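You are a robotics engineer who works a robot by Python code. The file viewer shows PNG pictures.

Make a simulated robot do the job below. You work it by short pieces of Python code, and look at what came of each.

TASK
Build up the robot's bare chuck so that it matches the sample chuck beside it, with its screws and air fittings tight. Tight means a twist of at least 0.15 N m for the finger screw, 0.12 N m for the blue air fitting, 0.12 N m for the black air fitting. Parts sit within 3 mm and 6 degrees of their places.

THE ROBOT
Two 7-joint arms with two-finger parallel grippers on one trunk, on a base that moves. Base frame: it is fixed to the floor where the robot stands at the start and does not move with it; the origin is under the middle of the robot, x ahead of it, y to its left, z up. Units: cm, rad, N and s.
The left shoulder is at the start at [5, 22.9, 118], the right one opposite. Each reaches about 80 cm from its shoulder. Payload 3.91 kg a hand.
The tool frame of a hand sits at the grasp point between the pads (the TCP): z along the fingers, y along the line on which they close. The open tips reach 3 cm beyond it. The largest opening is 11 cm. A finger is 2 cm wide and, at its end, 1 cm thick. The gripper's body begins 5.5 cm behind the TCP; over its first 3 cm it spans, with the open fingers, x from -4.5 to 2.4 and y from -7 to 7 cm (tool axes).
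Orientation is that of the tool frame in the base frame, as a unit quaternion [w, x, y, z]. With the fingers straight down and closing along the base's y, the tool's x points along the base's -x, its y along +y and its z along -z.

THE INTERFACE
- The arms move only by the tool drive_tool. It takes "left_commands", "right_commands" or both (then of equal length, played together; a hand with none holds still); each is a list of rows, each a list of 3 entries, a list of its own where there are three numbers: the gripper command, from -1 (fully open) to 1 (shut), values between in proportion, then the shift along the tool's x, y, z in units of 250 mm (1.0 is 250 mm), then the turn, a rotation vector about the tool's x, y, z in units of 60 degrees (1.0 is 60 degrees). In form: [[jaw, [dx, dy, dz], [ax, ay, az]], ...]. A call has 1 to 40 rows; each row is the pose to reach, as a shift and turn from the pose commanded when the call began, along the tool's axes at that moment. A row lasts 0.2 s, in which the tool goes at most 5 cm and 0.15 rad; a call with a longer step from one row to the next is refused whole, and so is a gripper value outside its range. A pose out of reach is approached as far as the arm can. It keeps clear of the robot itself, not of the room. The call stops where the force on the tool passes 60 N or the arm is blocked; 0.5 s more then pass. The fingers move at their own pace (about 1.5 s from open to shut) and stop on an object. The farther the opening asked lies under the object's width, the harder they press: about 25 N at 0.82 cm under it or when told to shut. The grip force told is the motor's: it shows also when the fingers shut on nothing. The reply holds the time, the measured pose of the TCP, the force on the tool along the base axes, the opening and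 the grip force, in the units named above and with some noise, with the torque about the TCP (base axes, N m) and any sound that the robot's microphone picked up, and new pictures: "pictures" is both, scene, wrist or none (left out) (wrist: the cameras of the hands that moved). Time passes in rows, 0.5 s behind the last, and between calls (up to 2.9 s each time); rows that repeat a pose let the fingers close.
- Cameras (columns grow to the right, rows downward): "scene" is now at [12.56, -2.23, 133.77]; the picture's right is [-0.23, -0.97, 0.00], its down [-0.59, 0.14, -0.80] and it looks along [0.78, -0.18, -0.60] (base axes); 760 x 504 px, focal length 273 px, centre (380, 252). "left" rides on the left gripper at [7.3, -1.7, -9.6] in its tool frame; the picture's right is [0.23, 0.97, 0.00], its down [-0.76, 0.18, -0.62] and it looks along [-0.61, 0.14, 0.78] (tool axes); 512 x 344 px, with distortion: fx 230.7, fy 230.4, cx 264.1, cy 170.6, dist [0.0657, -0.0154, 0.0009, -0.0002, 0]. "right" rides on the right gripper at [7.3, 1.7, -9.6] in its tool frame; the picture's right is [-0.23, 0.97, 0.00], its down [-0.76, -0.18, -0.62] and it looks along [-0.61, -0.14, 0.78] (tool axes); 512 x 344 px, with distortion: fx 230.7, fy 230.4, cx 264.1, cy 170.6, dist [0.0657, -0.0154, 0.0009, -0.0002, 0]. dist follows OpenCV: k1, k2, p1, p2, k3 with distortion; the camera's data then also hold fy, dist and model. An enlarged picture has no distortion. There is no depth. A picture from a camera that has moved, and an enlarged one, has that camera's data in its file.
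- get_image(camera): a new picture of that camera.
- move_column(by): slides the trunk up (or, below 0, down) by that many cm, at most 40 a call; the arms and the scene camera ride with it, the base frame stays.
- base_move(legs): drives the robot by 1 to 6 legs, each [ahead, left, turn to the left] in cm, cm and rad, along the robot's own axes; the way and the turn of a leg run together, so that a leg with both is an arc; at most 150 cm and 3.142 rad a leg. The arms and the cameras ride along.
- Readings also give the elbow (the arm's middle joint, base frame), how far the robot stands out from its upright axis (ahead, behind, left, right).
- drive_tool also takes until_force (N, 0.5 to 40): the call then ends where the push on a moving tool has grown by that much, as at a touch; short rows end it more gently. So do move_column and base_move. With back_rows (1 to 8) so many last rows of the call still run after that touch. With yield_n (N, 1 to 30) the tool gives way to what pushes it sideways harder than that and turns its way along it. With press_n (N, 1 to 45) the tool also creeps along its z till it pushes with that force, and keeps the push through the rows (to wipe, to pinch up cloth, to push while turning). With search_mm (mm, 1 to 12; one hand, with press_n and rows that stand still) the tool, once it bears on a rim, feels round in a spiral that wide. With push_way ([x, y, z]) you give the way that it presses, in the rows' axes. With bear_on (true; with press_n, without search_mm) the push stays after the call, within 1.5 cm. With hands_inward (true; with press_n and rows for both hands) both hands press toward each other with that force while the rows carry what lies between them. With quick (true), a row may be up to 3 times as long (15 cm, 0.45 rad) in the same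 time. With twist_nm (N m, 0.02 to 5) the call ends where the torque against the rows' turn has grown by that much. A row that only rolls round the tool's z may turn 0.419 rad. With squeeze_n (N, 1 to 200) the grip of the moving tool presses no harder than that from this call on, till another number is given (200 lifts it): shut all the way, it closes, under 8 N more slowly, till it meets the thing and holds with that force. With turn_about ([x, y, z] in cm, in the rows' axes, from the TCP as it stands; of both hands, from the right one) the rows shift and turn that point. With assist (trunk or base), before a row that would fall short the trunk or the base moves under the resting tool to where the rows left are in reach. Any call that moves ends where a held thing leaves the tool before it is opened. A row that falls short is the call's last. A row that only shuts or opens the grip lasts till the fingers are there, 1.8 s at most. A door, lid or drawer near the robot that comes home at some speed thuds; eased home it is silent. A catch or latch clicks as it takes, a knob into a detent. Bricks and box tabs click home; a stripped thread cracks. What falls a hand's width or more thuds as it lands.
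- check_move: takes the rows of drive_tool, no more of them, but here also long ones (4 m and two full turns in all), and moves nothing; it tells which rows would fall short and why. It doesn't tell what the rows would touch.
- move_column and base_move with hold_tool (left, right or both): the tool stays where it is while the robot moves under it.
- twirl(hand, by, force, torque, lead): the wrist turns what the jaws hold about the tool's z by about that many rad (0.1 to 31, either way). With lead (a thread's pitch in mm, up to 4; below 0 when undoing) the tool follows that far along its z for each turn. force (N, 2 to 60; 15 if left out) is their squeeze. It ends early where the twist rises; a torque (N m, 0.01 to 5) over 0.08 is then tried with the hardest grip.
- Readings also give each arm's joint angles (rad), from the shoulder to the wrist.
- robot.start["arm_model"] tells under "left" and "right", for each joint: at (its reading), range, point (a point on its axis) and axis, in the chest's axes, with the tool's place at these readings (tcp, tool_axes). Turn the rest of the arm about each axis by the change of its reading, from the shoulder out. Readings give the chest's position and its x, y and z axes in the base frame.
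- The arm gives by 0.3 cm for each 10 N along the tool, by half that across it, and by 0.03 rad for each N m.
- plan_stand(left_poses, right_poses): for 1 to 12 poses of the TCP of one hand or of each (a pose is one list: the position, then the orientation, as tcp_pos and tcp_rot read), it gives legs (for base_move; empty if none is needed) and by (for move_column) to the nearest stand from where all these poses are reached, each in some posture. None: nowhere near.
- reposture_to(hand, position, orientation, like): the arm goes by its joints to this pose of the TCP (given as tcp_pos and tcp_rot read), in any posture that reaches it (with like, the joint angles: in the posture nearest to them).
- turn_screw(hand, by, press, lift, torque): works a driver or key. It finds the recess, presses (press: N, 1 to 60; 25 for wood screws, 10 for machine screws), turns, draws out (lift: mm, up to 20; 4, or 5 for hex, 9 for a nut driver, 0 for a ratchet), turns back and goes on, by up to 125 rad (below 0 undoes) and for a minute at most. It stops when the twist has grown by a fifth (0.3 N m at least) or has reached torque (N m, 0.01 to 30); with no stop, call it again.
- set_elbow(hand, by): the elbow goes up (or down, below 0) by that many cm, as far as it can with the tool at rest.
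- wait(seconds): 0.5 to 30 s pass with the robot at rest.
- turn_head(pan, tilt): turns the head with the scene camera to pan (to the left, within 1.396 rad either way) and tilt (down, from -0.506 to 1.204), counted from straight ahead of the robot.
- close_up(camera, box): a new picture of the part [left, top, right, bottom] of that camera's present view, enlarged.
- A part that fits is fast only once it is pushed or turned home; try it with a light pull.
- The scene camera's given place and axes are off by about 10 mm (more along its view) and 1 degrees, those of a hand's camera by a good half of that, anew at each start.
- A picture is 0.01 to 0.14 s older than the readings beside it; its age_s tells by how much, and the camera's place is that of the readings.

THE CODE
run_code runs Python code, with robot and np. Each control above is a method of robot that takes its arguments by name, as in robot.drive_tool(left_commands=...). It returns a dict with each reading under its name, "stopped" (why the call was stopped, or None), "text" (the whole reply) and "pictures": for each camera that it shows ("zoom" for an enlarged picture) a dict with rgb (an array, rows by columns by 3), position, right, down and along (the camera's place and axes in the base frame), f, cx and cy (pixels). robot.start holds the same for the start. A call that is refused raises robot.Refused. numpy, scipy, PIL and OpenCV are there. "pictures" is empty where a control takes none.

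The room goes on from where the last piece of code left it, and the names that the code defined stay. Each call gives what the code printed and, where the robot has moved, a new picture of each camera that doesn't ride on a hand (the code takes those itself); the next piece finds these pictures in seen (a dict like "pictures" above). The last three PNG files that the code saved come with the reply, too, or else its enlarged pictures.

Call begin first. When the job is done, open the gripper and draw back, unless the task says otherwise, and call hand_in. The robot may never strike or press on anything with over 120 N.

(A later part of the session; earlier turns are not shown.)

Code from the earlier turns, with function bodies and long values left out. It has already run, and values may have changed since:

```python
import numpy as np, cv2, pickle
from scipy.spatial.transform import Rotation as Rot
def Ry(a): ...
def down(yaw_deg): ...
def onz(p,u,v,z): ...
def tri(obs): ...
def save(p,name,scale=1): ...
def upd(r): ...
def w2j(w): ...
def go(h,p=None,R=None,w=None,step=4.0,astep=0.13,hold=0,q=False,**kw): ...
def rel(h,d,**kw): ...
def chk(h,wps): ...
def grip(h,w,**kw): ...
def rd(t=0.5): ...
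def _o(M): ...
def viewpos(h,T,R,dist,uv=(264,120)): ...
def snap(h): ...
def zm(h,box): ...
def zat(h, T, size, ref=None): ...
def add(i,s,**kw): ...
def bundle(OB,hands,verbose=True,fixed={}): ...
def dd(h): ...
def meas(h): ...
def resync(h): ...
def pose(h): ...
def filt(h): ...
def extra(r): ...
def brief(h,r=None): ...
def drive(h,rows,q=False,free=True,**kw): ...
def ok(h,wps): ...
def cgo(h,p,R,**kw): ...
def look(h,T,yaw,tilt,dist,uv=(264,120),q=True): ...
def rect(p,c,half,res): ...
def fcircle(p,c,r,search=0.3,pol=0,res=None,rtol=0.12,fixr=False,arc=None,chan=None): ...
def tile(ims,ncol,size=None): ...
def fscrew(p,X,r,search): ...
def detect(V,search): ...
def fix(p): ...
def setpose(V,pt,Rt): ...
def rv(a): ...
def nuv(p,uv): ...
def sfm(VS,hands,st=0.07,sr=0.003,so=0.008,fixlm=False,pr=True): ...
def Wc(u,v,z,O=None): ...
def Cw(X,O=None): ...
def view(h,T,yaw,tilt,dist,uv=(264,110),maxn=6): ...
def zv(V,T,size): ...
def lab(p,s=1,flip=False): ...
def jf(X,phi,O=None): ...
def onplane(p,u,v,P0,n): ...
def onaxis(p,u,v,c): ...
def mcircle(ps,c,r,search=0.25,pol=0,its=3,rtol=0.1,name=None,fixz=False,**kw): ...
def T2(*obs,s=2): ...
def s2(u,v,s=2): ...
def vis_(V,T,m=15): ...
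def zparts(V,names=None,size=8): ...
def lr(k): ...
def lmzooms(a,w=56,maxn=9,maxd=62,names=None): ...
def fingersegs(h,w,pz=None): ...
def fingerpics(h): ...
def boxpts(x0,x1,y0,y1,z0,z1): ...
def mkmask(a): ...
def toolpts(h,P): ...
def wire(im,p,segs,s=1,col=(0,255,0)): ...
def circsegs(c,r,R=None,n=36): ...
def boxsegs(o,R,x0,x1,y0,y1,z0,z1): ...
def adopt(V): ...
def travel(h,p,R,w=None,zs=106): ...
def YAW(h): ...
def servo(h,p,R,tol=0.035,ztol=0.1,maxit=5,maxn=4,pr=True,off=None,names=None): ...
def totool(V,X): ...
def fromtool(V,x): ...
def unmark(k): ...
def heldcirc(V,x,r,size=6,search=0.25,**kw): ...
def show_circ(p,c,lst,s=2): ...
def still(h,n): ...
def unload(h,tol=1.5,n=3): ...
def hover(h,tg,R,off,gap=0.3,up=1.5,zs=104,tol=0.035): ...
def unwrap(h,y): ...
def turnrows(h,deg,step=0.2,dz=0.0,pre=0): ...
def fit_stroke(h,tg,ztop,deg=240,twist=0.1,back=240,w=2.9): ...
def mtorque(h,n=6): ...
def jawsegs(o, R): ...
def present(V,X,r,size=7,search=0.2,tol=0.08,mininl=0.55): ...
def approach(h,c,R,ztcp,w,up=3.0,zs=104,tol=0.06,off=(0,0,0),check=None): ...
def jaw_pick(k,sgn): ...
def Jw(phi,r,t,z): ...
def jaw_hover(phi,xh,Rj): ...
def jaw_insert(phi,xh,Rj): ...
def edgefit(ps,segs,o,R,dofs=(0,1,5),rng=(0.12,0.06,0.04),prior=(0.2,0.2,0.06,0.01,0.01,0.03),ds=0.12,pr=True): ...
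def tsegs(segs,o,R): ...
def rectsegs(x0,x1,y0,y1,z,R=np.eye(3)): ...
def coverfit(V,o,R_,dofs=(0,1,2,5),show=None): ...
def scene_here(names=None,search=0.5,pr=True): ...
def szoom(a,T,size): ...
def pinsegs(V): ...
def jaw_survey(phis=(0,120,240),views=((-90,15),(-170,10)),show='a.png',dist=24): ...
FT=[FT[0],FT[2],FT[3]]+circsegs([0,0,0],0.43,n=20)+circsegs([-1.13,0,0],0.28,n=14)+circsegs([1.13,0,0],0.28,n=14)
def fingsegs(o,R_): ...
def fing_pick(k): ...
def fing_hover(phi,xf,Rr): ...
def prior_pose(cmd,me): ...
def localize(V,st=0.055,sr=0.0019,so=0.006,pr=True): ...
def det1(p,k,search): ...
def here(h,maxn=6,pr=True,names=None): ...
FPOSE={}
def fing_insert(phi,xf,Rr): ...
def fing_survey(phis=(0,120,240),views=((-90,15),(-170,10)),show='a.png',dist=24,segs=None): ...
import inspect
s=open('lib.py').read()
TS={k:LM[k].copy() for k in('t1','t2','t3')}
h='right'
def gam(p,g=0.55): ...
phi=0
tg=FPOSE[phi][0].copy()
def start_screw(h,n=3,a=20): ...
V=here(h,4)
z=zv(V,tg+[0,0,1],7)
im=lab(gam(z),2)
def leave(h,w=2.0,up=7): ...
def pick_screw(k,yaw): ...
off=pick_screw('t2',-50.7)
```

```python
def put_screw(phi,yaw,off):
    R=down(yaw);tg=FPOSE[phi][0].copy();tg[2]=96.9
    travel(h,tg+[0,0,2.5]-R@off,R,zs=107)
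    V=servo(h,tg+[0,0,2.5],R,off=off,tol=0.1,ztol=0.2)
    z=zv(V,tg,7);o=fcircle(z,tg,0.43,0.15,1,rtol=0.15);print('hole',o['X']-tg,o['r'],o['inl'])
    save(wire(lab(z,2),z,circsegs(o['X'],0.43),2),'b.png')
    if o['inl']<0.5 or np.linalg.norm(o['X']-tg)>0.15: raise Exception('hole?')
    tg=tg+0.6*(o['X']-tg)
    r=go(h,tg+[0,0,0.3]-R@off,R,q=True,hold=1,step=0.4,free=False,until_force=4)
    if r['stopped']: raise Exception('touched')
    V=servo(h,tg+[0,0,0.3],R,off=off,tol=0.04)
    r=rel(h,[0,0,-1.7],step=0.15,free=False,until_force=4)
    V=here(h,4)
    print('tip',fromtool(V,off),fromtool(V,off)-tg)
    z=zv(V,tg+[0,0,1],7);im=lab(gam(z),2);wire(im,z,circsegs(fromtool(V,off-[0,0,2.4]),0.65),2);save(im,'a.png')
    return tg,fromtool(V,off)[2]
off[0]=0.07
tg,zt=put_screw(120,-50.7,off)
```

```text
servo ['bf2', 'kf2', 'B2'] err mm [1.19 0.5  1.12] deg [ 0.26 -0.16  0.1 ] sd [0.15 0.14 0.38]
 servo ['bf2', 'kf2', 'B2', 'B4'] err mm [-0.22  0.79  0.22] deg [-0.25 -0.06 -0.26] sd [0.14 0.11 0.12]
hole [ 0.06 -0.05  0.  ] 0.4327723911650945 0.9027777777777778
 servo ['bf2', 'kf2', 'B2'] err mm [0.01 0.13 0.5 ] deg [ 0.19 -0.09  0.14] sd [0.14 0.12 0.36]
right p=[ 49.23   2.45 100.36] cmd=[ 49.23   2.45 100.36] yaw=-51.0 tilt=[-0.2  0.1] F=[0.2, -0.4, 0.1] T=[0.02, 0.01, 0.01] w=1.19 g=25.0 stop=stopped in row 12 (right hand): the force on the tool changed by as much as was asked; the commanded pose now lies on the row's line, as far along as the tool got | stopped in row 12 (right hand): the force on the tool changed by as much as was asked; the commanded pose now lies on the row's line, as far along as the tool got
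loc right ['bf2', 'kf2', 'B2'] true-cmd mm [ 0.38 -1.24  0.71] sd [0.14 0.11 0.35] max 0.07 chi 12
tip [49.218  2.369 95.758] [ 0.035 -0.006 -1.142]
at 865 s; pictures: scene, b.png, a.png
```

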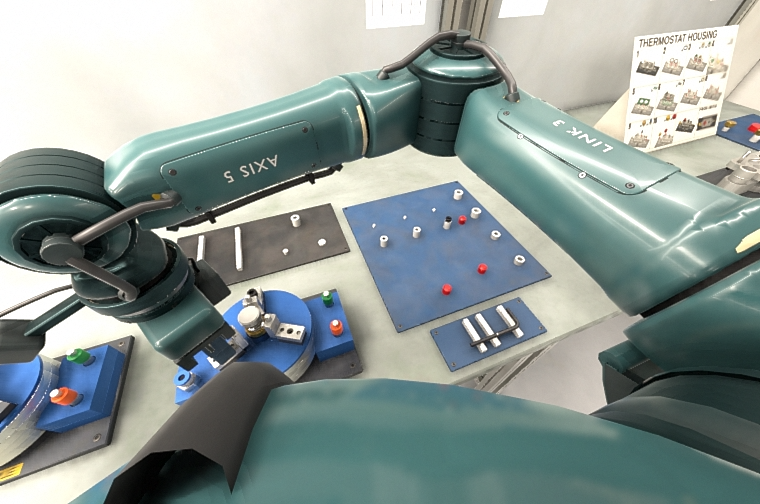

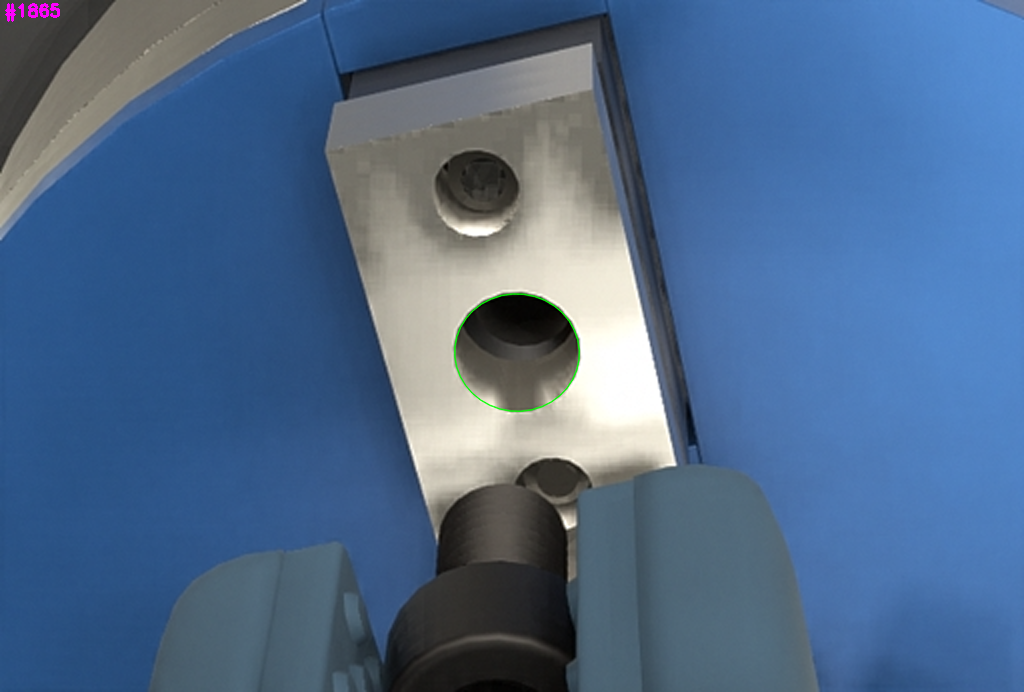

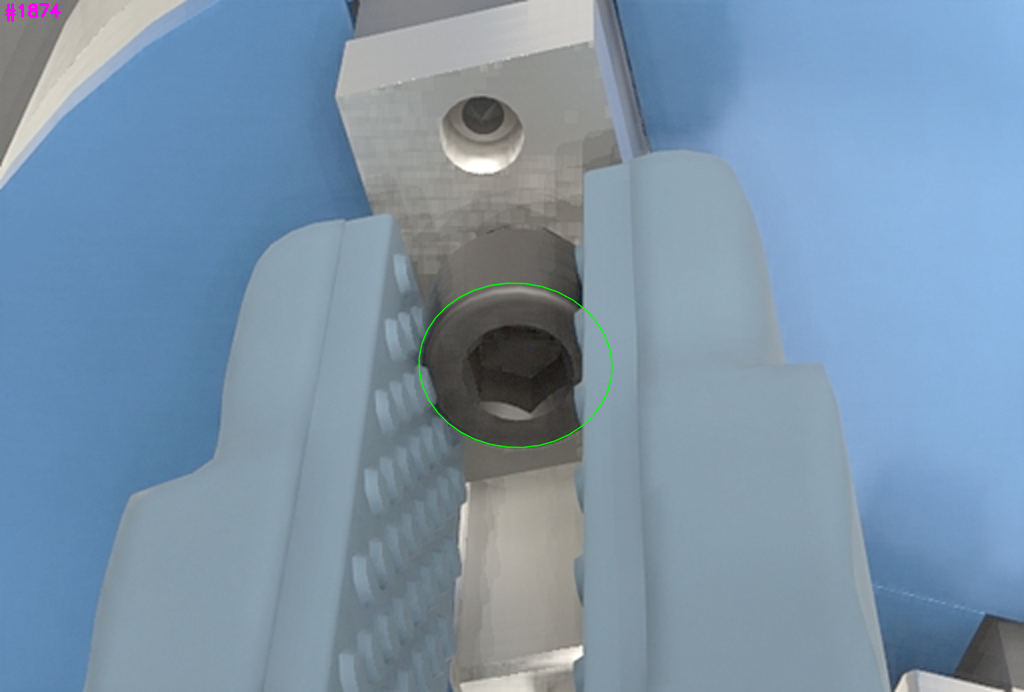

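```python
start_screw(h,2)
leave(h)
off=pick_screw('t3',-110.7);print(off)
```

```text
right p=[ 49.21   2.48 100.35] cmd=[ 49.21   2.48 100.35] yaw=-70.9 tilt=[-0.5 -0.2] F=[0.6, -3.5, 2.2] T=[-0.06, 0.03, 0.01] w=1.19 g=24.5 stop=None
 unloaded [-0.34 -0.46 -0.3 ]
right p=[ 49.25   2.51 100.42] cmd=[ 49.25   2.51 100.42] yaw=-70.7 tilt=[-0.3  0. ] F=[-0.4, 0.1, 2.2] T=[0.0, 0.04, 0.04] w=1.23 g=25.0 stop=None
 unloaded [0.39 2.19 2.38]
right p=[ 49.17   2.43 100.47] cmd=[ 49.17   2.43 100.47] yaw=-71.0 tilt=[ 0.1 -0.3] F=[0.4, 1.8, 3.3] T=[0.04, -0.01, 0.01] w=1.2 g=25.1 stop=None
 unloaded [-0.06  0.27  0.12]
 servo ['r2', 'M3', 'r1'] err mm [0.01 0.01 0.06] deg [-0.03 -0.21 -0.05] sd [0.23 0.13 0.07]
 present? [0.008 0.002 0.   ] r 0.637 inl 0.94
 servo ['r2', 'r1'] err mm [ 0.29  1.33 -0.4 ] deg [0.05 0.13 0.  ] sd [0.25 0.26 0.29]
 servo ['r2', 'r1'] err mm [-0.04  0.4  -0.58] deg [ 0.07  0.24 -0.01] sd [0.25 0.26 0.29]
right p=[ 73.28 -37.33  93.56] cmd=[ 73.27 -37.36  93.53] yaw=-110.6 tilt=[ 0.1 -0.3] F=[0.0, 0.6, -0.1] T=[0.03, 0.01, 0.02] w=1.2 g=14.0 stop=None
loc right ['r2', 'r1'] true-cmd mm [0.   0.01 0.15] sd [0.25 0.26 0.29] max 0.02 chi 1
head top in tool [ 0.031 -0.031  2.391]
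right p=[ 73.25 -37.31  97.41] cmd=[ 73.27 -37.36  97.53] yaw=-110.6 tilt=[ 0.1 -0.3] F=[-0.1, 0.4, -0.1] T=[0.02, -0.02, 0.0] w=1.17 g=24.6 stop=None
loc right ['r2', 'M3', 'r1', 'K3'] true-cmd mm [-0.5   0.19 -0.55] sd [0.2  0.14 0.07] max 0.05 chi 3
[0.031 0.    4.791]
at 894 s; pictures: scene, c.png, a.png
```

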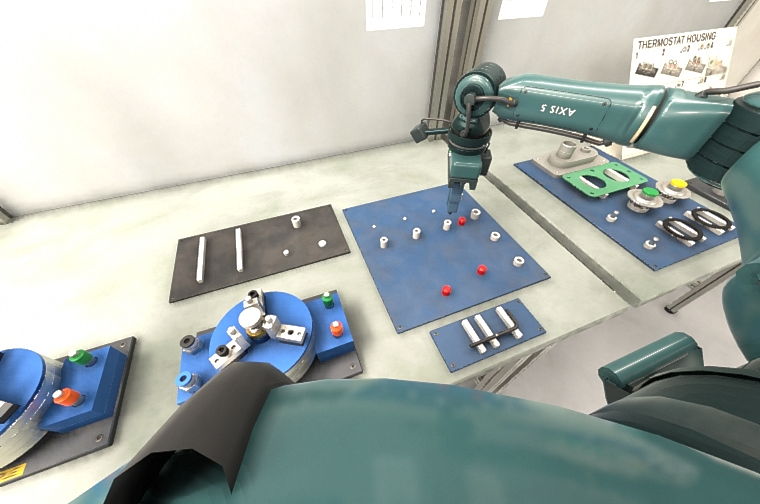

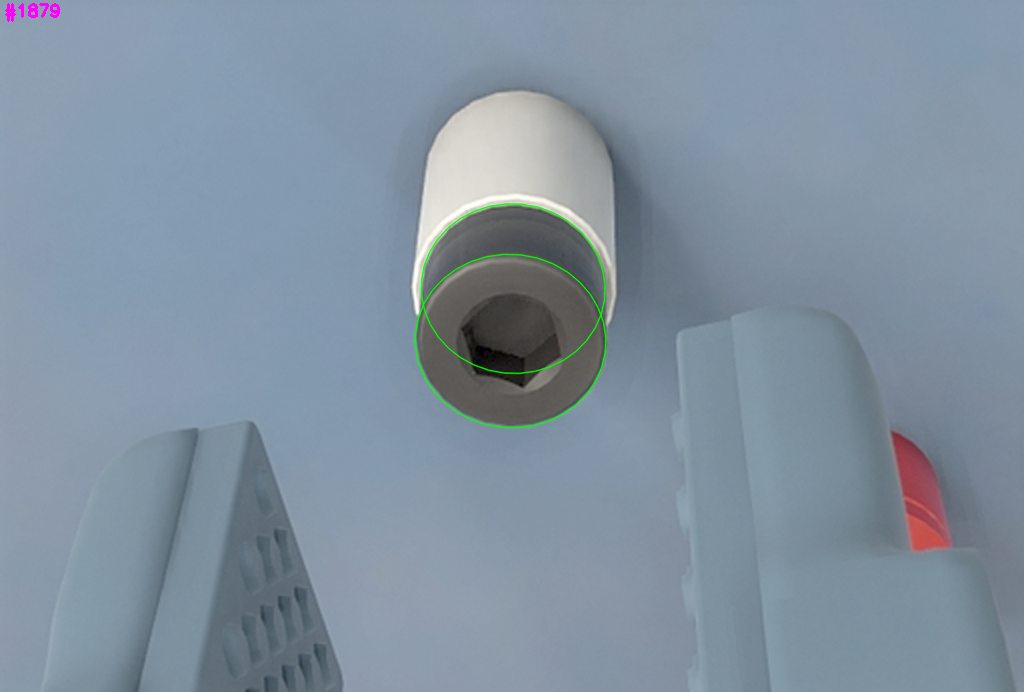

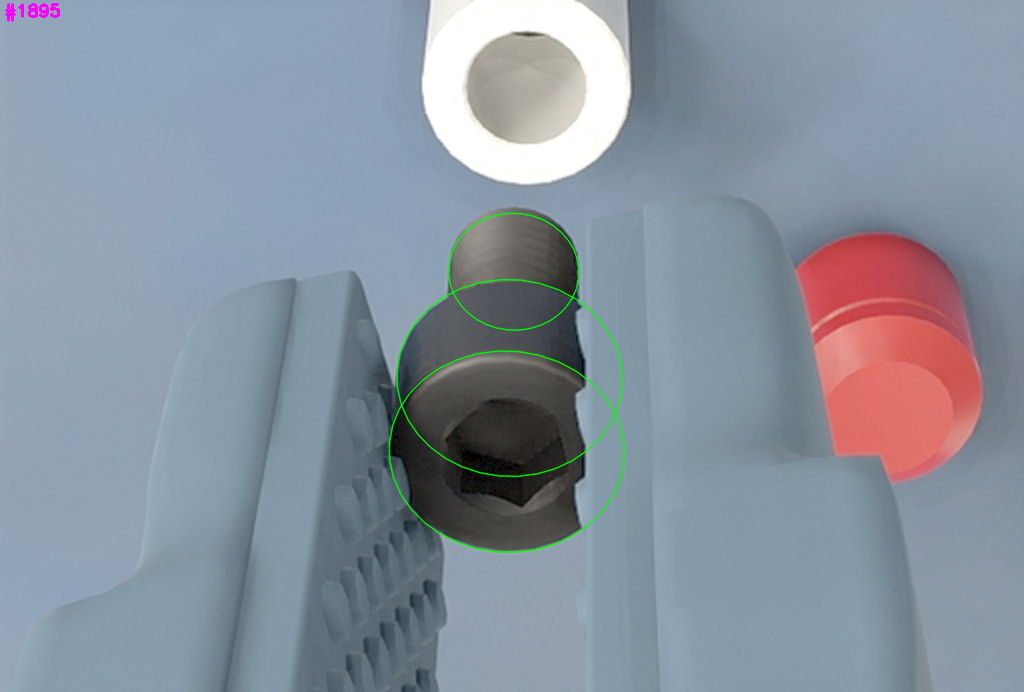

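```python
off[0]=0.05
tg,zt=put_screw(240,-110.7,off)
```

```text
servo ['B3', 'M1', 'K2'] err mm [ 0.42 -0.32  0.22] deg [ 0.11 -0.06 -0.06] sd [0.29 0.17 0.32]
hole [0.025 0.036 0.   ] 0.4055318531908293 0.7777777777777778
 servo ['B3', 'M1'] err mm [-1.1   0.37 -0.15] deg [ 0.01  0.01 -0.11] sd [0.28 0.19 0.32]
 servo ['B3', 'M1'] err mm [-1.28  0.49 -0.31] deg [ 0.01  0.02 -0.09] sd [0.28 0.19 0.32]
 servo ['B3', 'M1'] err mm [-0.68  0.43 -0.08] deg [ 0.04 -0.09 -0.02] sd [0.28 0.19 0.32]
 servo ['B3', 'M1'] err mm [ 0.07 -0.81 -0.08] deg [ 0.06 -0.08 -0.03] sd [0.28 0.19 0.32]
 servo ['B3', 'M1'] err mm [0.33 0.14 0.09] deg [ 0.08 -0.11 -0.03] sd [0.28 0.19 0.32]
right p=[ 50.43  -5.74 100.63] cmd=[ 50.43  -5.74 100.63] yaw=-110.6 tilt=[-0.1  0.1] F=[1.1, 0.4, 0.6] T=[-0.04, 0.01, -0.02] w=1.17 g=25.6 stop=stopped in row 12 (right hand): the force on the tool changed by as much as was asked; the commanded pose now lies on the row's line, as far along as the tool got | stopped in row 12 (right hand): the force on the tool changed by as much as was asked; the commanded pose now lies on the row's line, as far along as the tool got
loc right ['B3', 'M1'] true-cmd mm [ 0.39  0.58 -0.16] sd [0.26 0.18 0.32] max 0.01 chi 2
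tip [50.482 -5.635 95.823] [ 0.018 -0.006 -1.077]
at 905 s; pictures: scene, b.png, a.png
```

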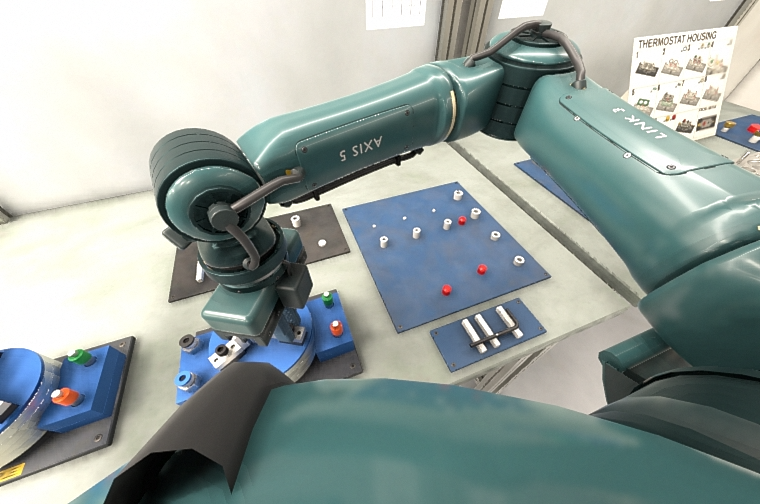

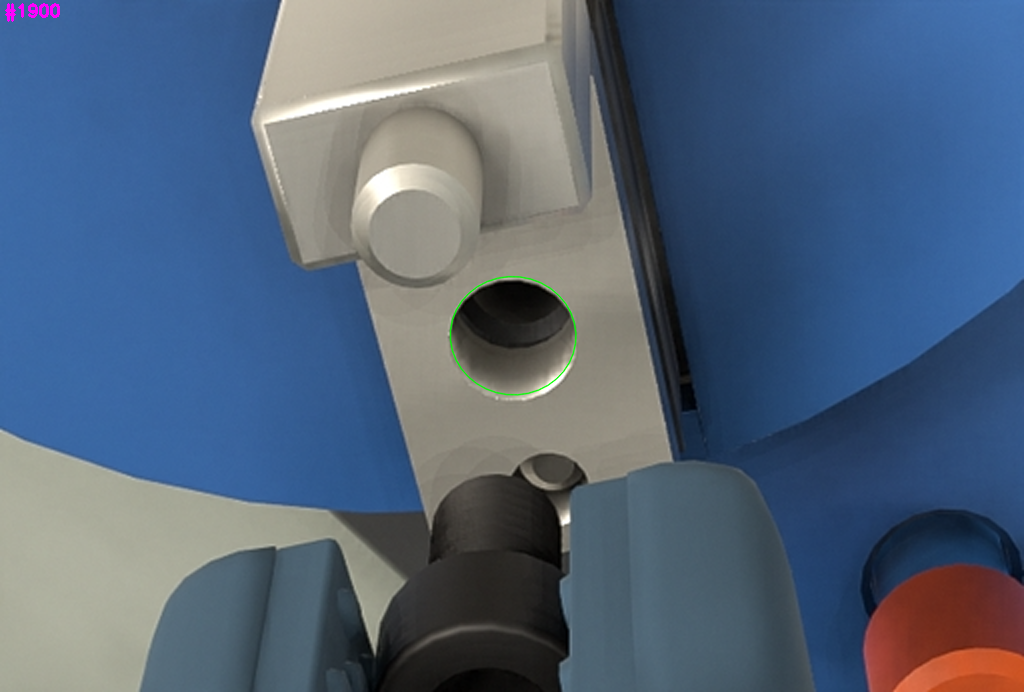

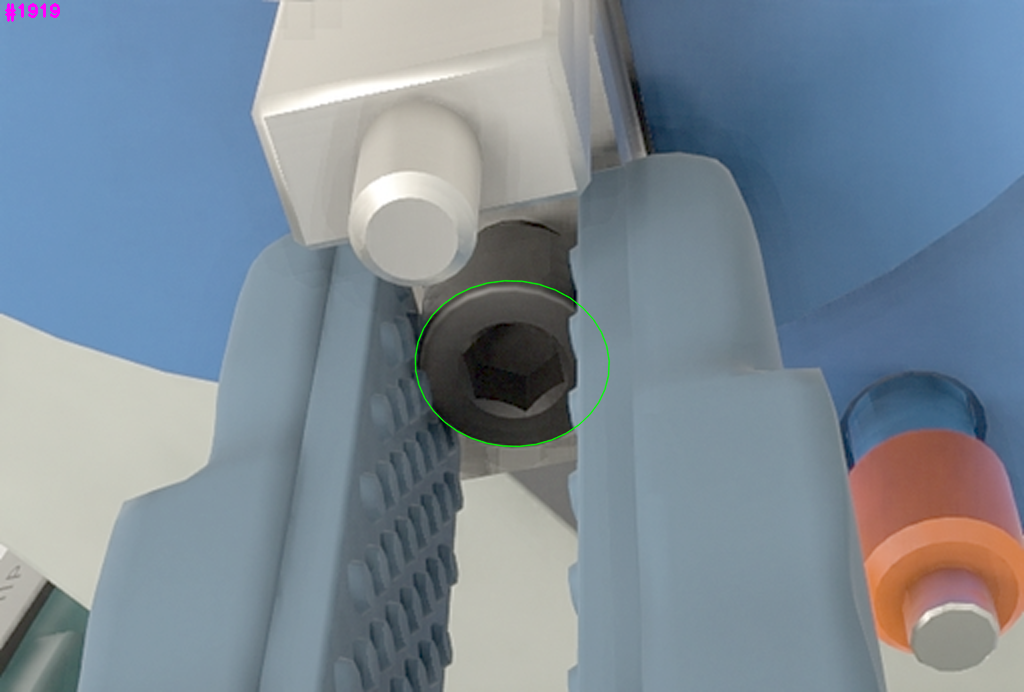

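```python
start_screw(h,2)
leave(h)
travel(h,[48,-35,106],down(-80.7),w=8,zs=107)
KT=np.array([47.8,-35.5,89.9])
VK=[]
for yw,tl in((-80.7,20),(-170.7,5),(-100,-15)):
    V=view(h,KT,yw,tl,22,uv=(264,100));adopt(V)
    VK.append((V,zv(V,KT,16)))
save(lab(gam(VK[0][1],0.7),2),'a.png');save(lab(gam(VK[1][1],0.7),2),'b.png');save(lab(gam(VK[2][1],0.7),2),'c.png')
```

```text
right p=[ 50.42  -5.73 100.63] cmd=[ 50.42  -5.73 100.63] yaw=-130.9 tilt=[0. 0.] F=[1.1, -0.6, 2.6] T=[-0.04, 0.02, 0.01] w=1.17 g=25.1 stop=None
 unloaded [0.17 0.   2.9 ]
right p=[ 50.47  -5.85 100.59] cmd=[ 50.47  -5.85 100.59] yaw=-130.7 tilt=[ 0.3 -0. ] F=[0.5, -1.0, 2.7] T=[0.05, 0.02, 0.01] w=1.22 g=25.1 stop=None
 unloaded [ 0.12 -0.05 -0.05]
right p=[ 50.48  -5.83 100.6 ] cmd=[ 50.48  -5.83 100.6 ] yaw=-131.0 tilt=[ 0.2 -0.1] F=[-0.1, -0.7, 2.7] T=[0.04, 0.01, -0.01] w=1.18 g=24.6 stop=None
 unloaded [ 0.29 -0.25  0.56]
CHECK: right hand would fall short: row 4 (row 4: joint 4 at its end (1 is at the shoulder); short by 7.6 cm and 0.209 rad; the last pose is in reach with the trunk moved by -5.0 cm; with assist the robot looks for a place from which the rows are in reach)
Traceback (most recent call last):
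  File "code123", line 3, in <module>
    travel(h,[48,-35,106],down(-80.7),w=8,zs=107)
    ~~~~~~^^^^^^^^^^^^^^^^^^^^^^^^^^^^^^^^^^^^^^^
Exception: unreachable
at 923 s; pictures: scene
```

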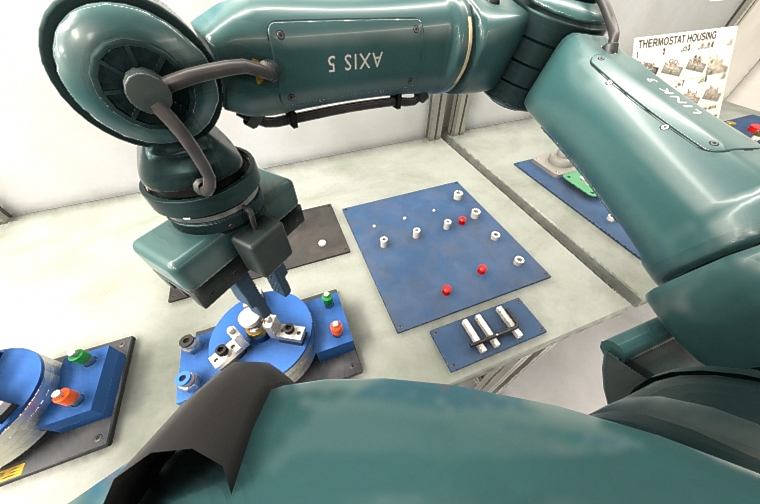

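```python
cgo(h,[58,-14,110],down(-120),w=8,q=True)
r=upd(robot.base_move(legs=[[-10,0,0]]));print(r['text'])
resync('left');resync('right')
sa=scene_here(search=0.8)
V=here('right',6)
```

```text
clock: 926.0
left_tcp_pos: [46.26, 34.61, 117.97]
left_tcp_rot: [0.001, 0.866, -0.5, -0.003]
left_ft_force: [-0.1, -0.3, -0.4]
left_wrist_torque: [0.0, -0.02, -0.03]
left_grip_width: 10.99
left_grip_force: 0.0
left_joint angles: [2.241, 1.192, -1.84, 1.536, -1.335, 1.943, -0.846]
left_elbow: [18.46, 38.21, 125.57]
right_tcp_pos: [48.11, -15.27, 109.98]
right_tcp_rot: [0.0, 0.865, 0.501, -0.002]
right_ft_force: [-0.4, -0.5, -0.3]
right_wrist_torque: [-0.01, 0.01, 0.01]
right_grip_width: 8.06
right_grip_force: 0.1
right_joint angles: [1.752, 0.485, -1.403, 1.957, -1.321, 1.744, 0.613]
right_elbow: [49.03, -44.4, 123.19]
trunk travel left (down, up): [-40.0, 10.3]
robot x, y, heading: [11.16, -14.76, 0.155]
stands out: [49.3, 29.5, 57.0, 41.6]
chest position: [11.06, -14.53, 117.92]
chest axes: [[0.9882, 0.1533, 0.0005], [-0.1533, 0.9882, 0.0], [-0.0005, -0.0001, 1.0]]
head pan, tilt: [-0.349, 0.85]
scene ['B1', 'B4', 'M1', 'M4', 'C1', 'C4', 'S4', 'K1'] [-0.229  0.835  1.049] [0.47  0.001 0.437] max mm 0.08
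loc right ['B4', 'M1', 'r1', 'K1', 'r2', 'M4'] true-cmd mm [0.26 0.76 0.37] sd [0.21 0.1  0.17] max 0.05 chi 9
at 926 s; pictures: scene, 3137_zoom.png, 3138_zoom.png, 3139_zoom.png
```

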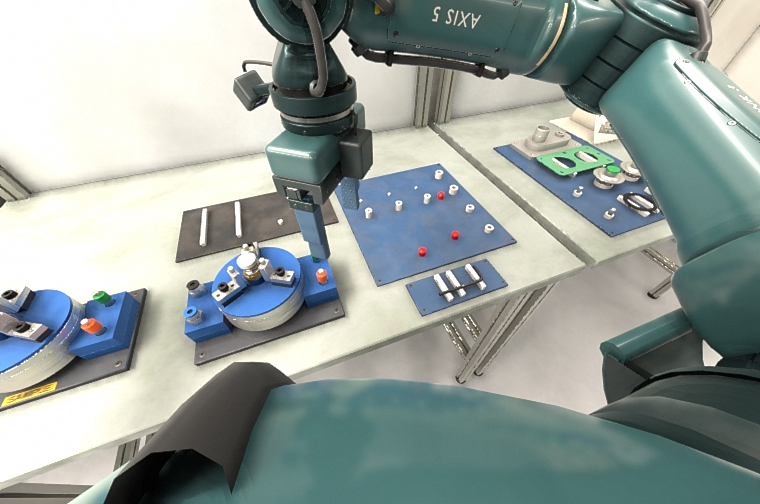

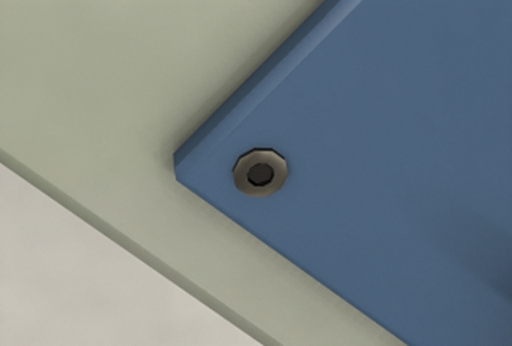

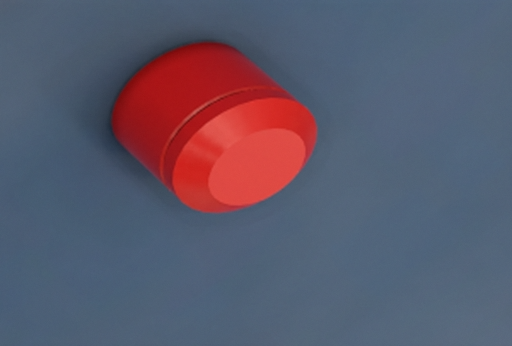

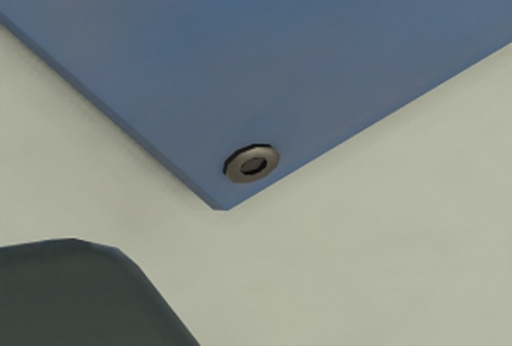

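```python
adopt(V)
KT=np.array([47.8,-35.5,89.9])
VK=[]
for yw,tl in((-80.7,20),(-170.7,5),(-110,-10)):
    try:
        V=view(h,KT,yw,tl,22,uv=(264,100));adopt(V)
        VK.append((V,zv(V,KT,16)))
    except Exception as e: print(e)
for v,n in zip(VK,'abc'): save(lab(gam(v[1],0.7),2),n+'.png')
```

```text
loc right ['r1', 'r2', 'K3', 'K1', 'K4'] true-cmd mm [ 1.15 -0.27 -1.65] sd [0.17 0.16 0.09] max 0.03 chi 5
loc right ['K3', 'K4', 'K2', 'K1', 'M1', 'B4'] true-cmd mm [-0.06  0.65  2.08] sd [0.16 0.09 0.08] max 0.04 chi 9
loc right ['K1', 'r2', 'K4', 'M4'] true-cmd mm [-0.24  0.2  -0.18] sd [0.16 0.1  0.13] max 0.04 chi 4
at 934 s; pictures: scene, a.png, b.png, c.png
```

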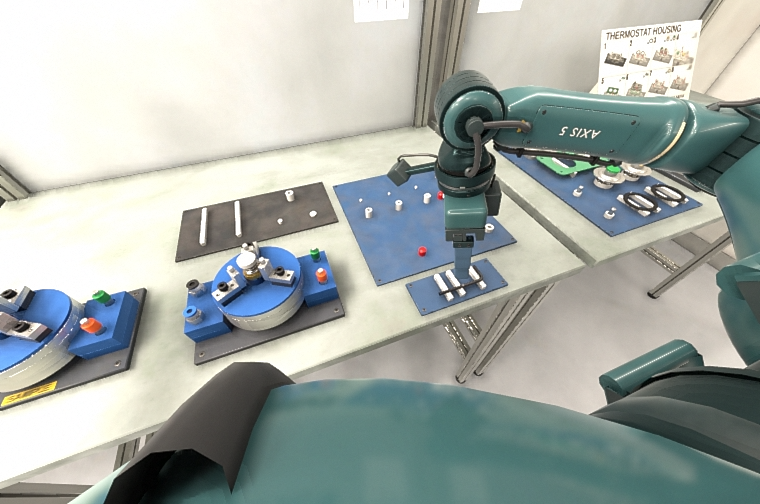

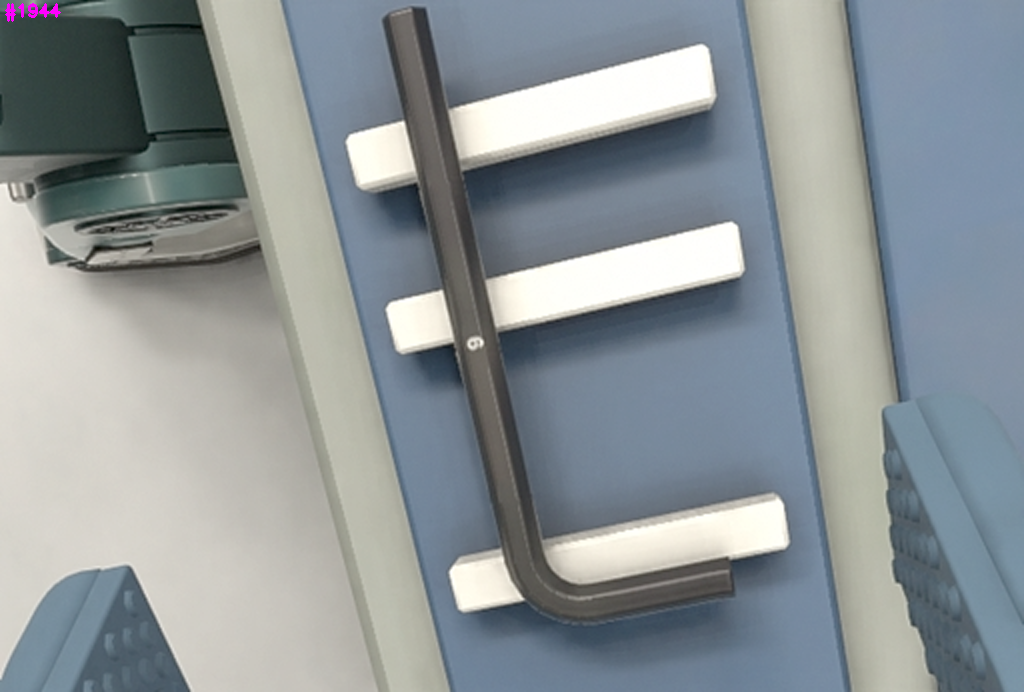

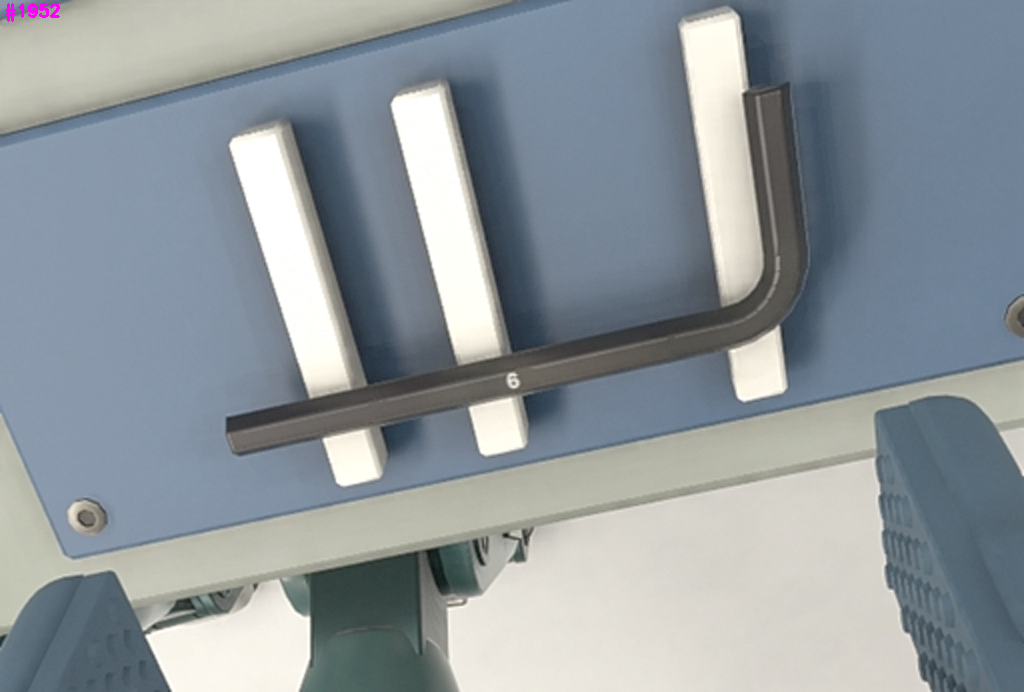

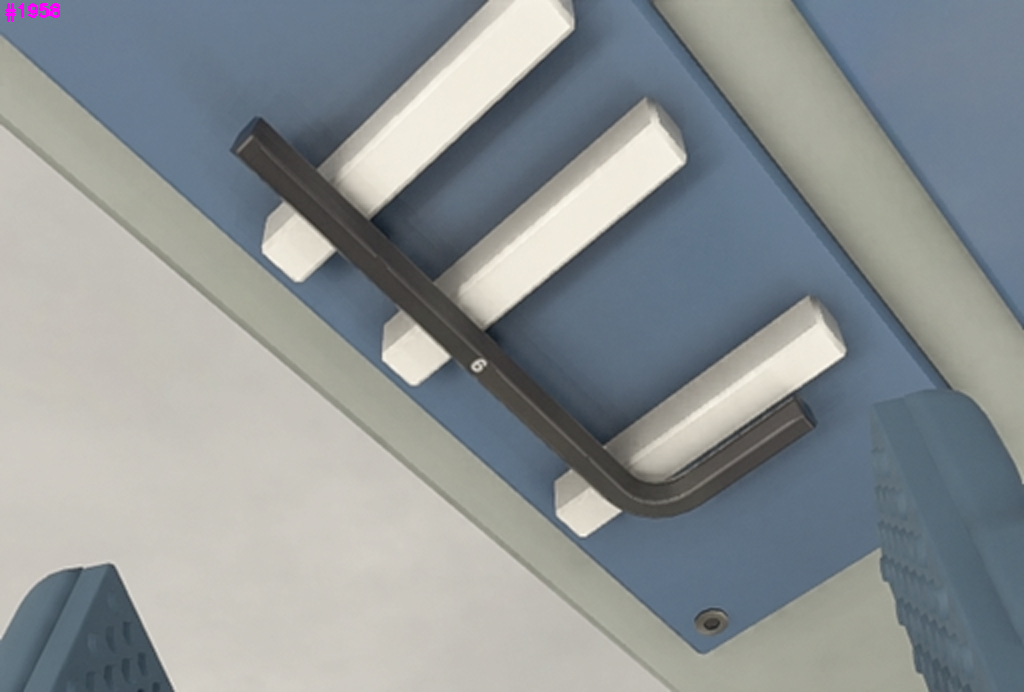

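```python
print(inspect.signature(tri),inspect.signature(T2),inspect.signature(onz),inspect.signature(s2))
i=s.rfind('def T2(');print(s[i:i+400]);i=s.rfind('def tri(');print(s[i:i+600]);i=s.rfind('def s2(');print(s[i:i+200]);i=s.rfind('def onz(');print(s[i:i+300])
ps=[v[1] for v in VK]
def tri2(ps,uvs,sc=2):
    A=np.zeros((3,3));b=np.zeros(3);L=[]
    for p,uv in zip(ps,uvs):
        if uv is None: continue
        u,v=(np.array(uv)+0.5)/sc-0.5
        d=p['along']+(u-p['cx'])/p['f']*p['right']+(v-p['cy'])/p['f']*p['down'];d/=np.linalg.norm(d)
        M=np.eye(3)-np.outer(d,d);A+=M;b+=M@p['position'];L.append((M,p['position']))
    X=np.linalg.solve(A,b);return X,max(np.linalg.norm(M@(X-c)) for M,c in L)
for n,uv in dict(label=[(474,343),(513,381),(479,365)],tip=[(400,14),(229,441),(245,148)],short=[(732,582),(769,92),(806,423)],
   r1n=[(355,162),(359,481),(281,265)],r2n=[(393,328),(502,452),(400,370)],r3n=[(457,591),(762,399),(570,524)],r3f=[(786,524),(706,23),(836,343)]).items():
    X,e=tri2(ps,uv);print(n,X,Cw(X),round(e,3))
```

```text
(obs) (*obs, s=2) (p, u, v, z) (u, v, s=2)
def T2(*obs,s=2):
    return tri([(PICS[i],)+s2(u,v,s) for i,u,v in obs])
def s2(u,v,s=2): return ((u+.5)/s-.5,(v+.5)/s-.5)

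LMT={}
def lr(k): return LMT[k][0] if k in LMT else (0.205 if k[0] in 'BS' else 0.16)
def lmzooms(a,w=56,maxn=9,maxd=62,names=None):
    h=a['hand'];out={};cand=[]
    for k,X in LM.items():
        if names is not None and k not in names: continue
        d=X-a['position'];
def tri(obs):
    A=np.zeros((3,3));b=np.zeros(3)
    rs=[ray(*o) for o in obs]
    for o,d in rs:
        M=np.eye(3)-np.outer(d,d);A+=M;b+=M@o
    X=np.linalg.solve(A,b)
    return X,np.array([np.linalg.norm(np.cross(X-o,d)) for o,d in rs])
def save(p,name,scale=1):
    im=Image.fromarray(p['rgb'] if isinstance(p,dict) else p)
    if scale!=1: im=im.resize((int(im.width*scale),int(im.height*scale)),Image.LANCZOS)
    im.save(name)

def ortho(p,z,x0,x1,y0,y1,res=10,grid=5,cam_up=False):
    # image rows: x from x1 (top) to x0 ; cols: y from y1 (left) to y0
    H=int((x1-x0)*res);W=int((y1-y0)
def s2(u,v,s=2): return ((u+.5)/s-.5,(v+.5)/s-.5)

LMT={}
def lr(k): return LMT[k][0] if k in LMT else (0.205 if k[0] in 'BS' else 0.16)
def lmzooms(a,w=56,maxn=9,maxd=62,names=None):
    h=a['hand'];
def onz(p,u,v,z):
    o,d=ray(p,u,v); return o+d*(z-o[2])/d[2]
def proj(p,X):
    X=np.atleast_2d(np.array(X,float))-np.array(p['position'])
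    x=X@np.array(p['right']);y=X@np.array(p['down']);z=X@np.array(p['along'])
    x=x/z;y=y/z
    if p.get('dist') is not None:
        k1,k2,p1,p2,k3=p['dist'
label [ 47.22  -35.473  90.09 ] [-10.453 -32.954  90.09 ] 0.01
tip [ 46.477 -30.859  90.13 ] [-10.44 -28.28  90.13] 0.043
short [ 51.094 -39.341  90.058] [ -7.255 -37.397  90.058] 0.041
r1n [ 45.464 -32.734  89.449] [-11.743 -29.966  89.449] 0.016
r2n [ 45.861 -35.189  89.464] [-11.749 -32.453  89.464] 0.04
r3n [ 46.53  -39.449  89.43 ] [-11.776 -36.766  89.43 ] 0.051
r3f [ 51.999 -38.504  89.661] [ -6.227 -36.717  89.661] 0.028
at 934 s; pictures: none, as the robot has not moved
```

```python
def keysegs(L=9.15,S_=3.2,Rb=0.9,prof=((0.346,0),(-0.346,0),(0.173,0.3),(-0.173,0.3),(0.173,-0.3),(-0.173,-0.3)),z0=0,ends=True):
    sg=[]
    for a,b in prof:
        pts=[(a,b,-z0)]+[(Rb-(Rb-a)*np.cos(t),b,-(L-Rb)-(Rb-a)*np.sin(t)) for t in np.linspace(0,np.pi/2,7)]+[(S_,b,-L+a)]
        sg+=[(pts[i],pts[i+1]) for i in range(len(pts)-1)]
    if ends:
        hx=[(0.346*np.cos(t),0.346*np.sin(t)) for t in np.arange(7)*np.pi/3]
        sg+=[((hx[i][0],hx[i][1],0),(hx[i+1][0],hx[i+1][1],0)) for i in range(6)]
        sg+=[((S_,hx[i][1],-L+hx[i][0]),(S_,hx[i+1][1],-L+hx[i+1][0])) for i in range(6)]
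    return sg
U_=Wc(1,0,0)-Wc(0,0,0);V_=Wc(0,1,0)-Wc(0,0,0);Z_=np.array([0,0,1.])
RK=np.stack([U_,-Z_,V_],1);oK=Wc(-10.45,-28.25,89.77)
KS=keysegs();KSil=keysegs(prof=((0.346,0),(-0.346,0)))
o2,R2=edgefit(ps[:2],KSil,oK,RK,dofs=(0,1,5),rng=(0.12,0.06))
print(Cw(o2),np.degrees(Rot.from_matrix(R2@RK.T).as_rotvec()))
for p,n in zip(ps,'abc'): save(wire(lab(gam(p,0.7),2),p,tsegs(KS,o2,R2),2),n+'.png')
for yw in (99.3,279.3):
    pk=Wc(-10.45,-28.4,92)
    print(yw,chk('left',[([50,0,112],down((yw+120)/2)),(pk+[0,0,8],down(yw)),(pk,down(yw))]))
rd(0.5);
```

```text
fit d mm [-0.22  0.54  0.  ] deg [0.   0.   0.07] n 427 inl 0.42
[-10.463 -28.193  89.77 ] [0.    0.    0.073]
99.3 left hand would fall short: row 8, 9, 10, 11 (row 8: the arm would meet the other arm; short by 0.8 cm and 0.0 rad; no clear posture reaches the last pose from here; it does with the base 0.0 cm ahead and -10.0 to the left; it does with the tool turned by [-0.297, -0.419, 0.0] rad about the base axes; with assist the robot looks for a place from which the rows are in reach)
279.3 left hand would fall short: row 9, 10, 11 (row 9: the arm would meet the other arm; short by 1.5 cm and 0.07 rad; no clear posture reaches the last pose from here; it does with the base 0.0 cm ahead and -10.0 to the left; it does with the tool turned by [-0.297, -0.419, 0.0] rad about the base axes; with assist the robot looks for a place from which the rows are in reach)
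at 934 s; pictures: scene, a.png, b.png, c.png
```

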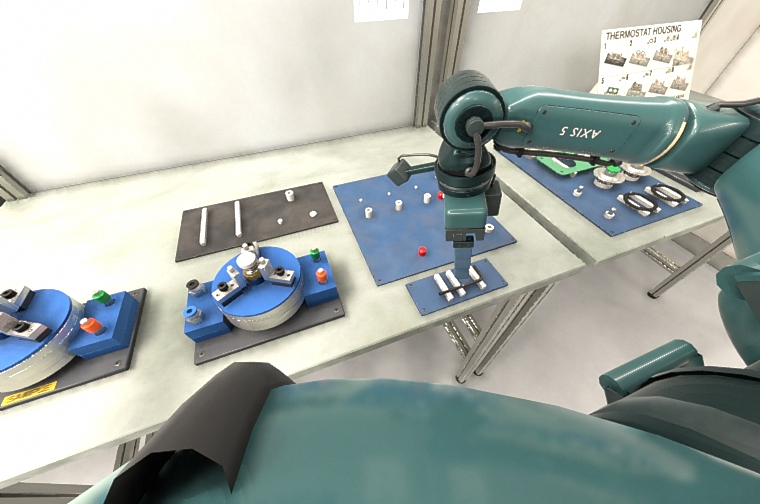

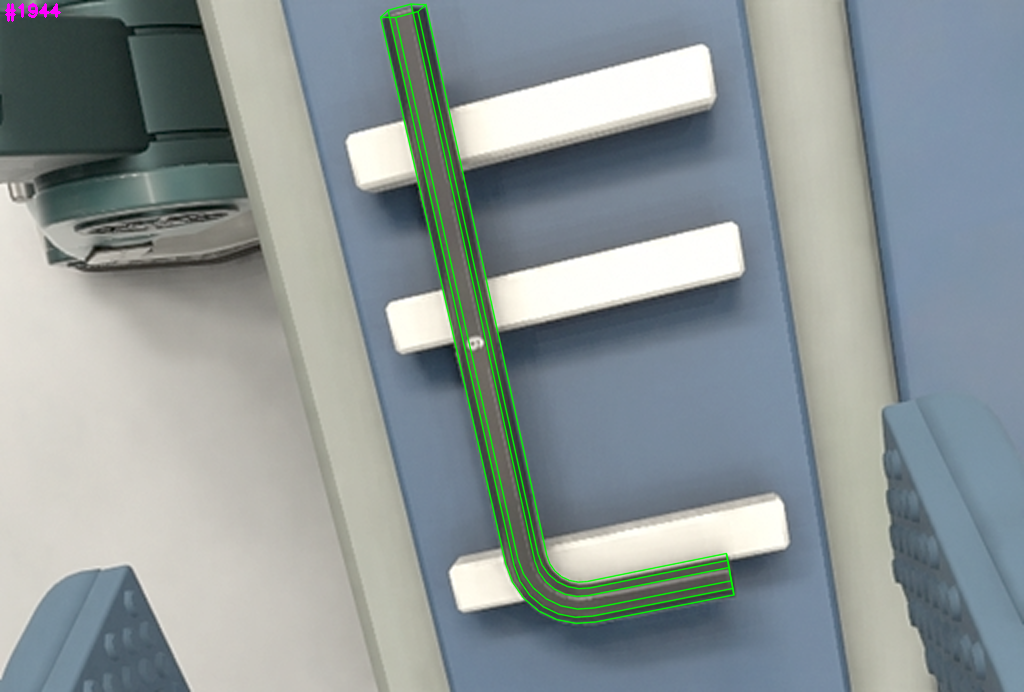

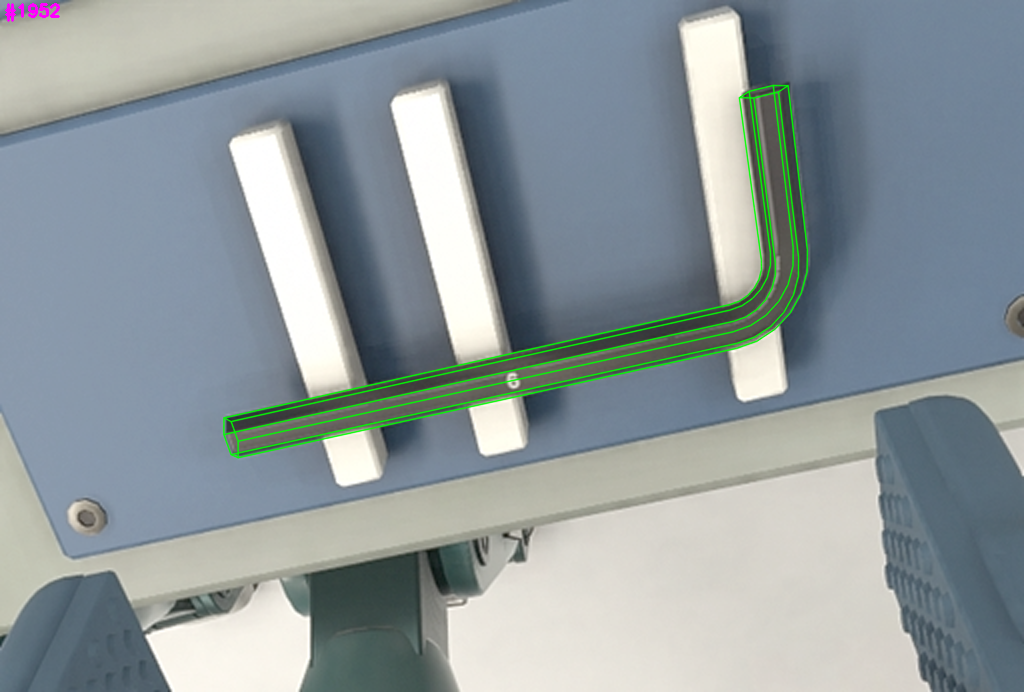

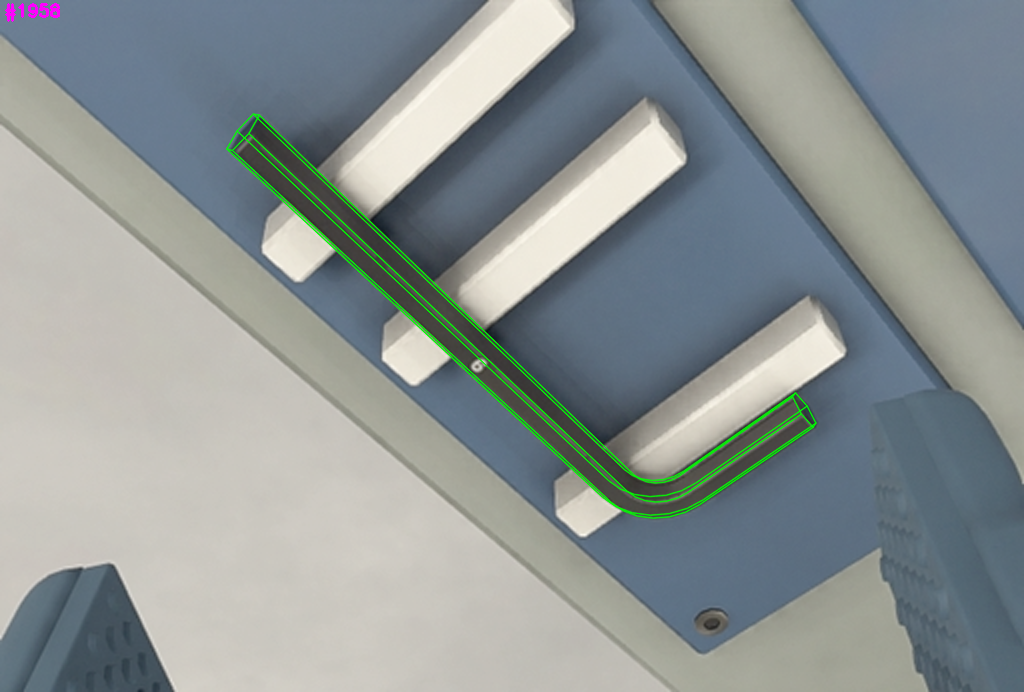

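```python
KS=keysegs(L=9.1);KSil=keysegs(L=9.1,prof=((0.346,0),(-0.346,0)))
KEY0=(Wc(-10.463,-28.25,89.77),RK.copy())
cgo('right',[58,-56,112],down(-170.7),q=True)
pk=Wc(-10.463,-28.35,92)
def Rax(ax,deg): return rv(np.array(ax,float)*np.radians(deg))
for yw in (99.3,279.3):
    print(yw,chk('left',[([52,0,112],down((yw+120)/2)),(pk+[0,0,12],down(yw)),(pk,down(yw))]))
    for a in (-45,-55):
        RLh=Rax(U_,a)@down(yw)
        print('  hand over',a,RLh[:,2],chk('left',[([52,0,112],down((yw+120)/2)),(pk+[0,0,12],down(yw)),(Wc(-2,-15,106),RLh)]))
for a in (45,35):
    RRh=Rax(U_,a)@down(-170.7)
    print(RRh[:,2],chk('right',[(Wc(-2,-23,109),RRh)]))
print(robot.start['arm_model']['left'])
```

```text
big tracking error [-0.29 -0.36 -0.1 ]
99.3 left hand would fall short: row 11, 12 (row 11: joint 2 at its end (1 is at the shoulder); short by 4.0 cm and 0.0 rad; no clear posture reaches the last pose from here; it does with the base -7.1 cm ahead and -7.1 to the left; it does with the tool turned by [-0.157, -0.209, 0.0] rad about the base axes; with assist the robot looks for a place from which the rows are in reach)
  hand over -45 [ 0.114 -0.698 -0.707] every row is in reach
  hand over -55 [ 0.132 -0.808 -0.574] every row is in reach
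279.3 left hand would fall short: row 10, 11, 12 (row 10: joint 2, 7 at its end (1 is at the shoulder); short by 2.1 cm and 0.087 rad; no clear posture reaches the last pose from here; it does with the base -7.1 cm ahead and -7.1 to the left; it does with the tool turned by [-0.157, -0.209, 0.0] rad about the base axes; with assist the robot looks for a place from which the rows are in reach)
  hand over -45 [ 0.114 -0.698 -0.707] left hand would fall short: row 10, 11 (row 10: joint 2, 7 at its end (1 is at the shoulder); short by 2.1 cm and 0.087 rad; another posture of the arm reaches the last pose; with assist the robot looks for a place from which the rows are in reach)
  hand over -55 [ 0.132 -0.808 -0.574] left hand would fall short: row 10, 11 (row 10: joint 2, 7 at its end (1 is at the shoulder); short by 2.1 cm and 0.087 rad; another posture of the arm reaches the last pose; with assist the robot looks for a place from which the rows are in reach)
[-0.114  0.698 -0.707] every row is in reach
[-0.093  0.566 -0.819] every row is in reach
{'at': [2.07136, 0.32358, -1.65143, 1.20079, -1.15314, 1.81287, -2.23158], 'range': [[-1.15192, 2.96706], [-0.40143, 2.56563], [-2.56563, 2.56563], [0.03491, 2.51327], [-2.86234, 2.86234], [-2.00713, 2.00713], [-3.00197, 3.00197]], 'point': [[5.0, 16.46, 0.0], [5.0, 22.9, 0.0], [12.74, 25.86, 4.23], [31.42, 30.87, 14.27], [38.46, 24.79, 17.37], [50.62, 9.16, 22.27], [50.63, 9.16, 16.77]], 'axis': [[0.0, -1.0, 0.0], [-0.4799, 0.0, 0.8773], [-0.8318, -0.318, -0.455], [0.4559, 0.0763, -0.8868], [-0.596, 0.7661, -0.2405], [0.7891, 0.6143, 0.0011], [-0.0014, -0.0001, 1.0]], 'slides': [False, False, False, False, False, False, False], 'tcp': [50.65, 9.16, 3.27], 'tool_axes': [[-1.0, -0.0007, -0.0014], [-0.0007, 1.0, 0.0001], [0.0014, 0.0001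, -1.0]]}
at 937 s; pictures: scene
```

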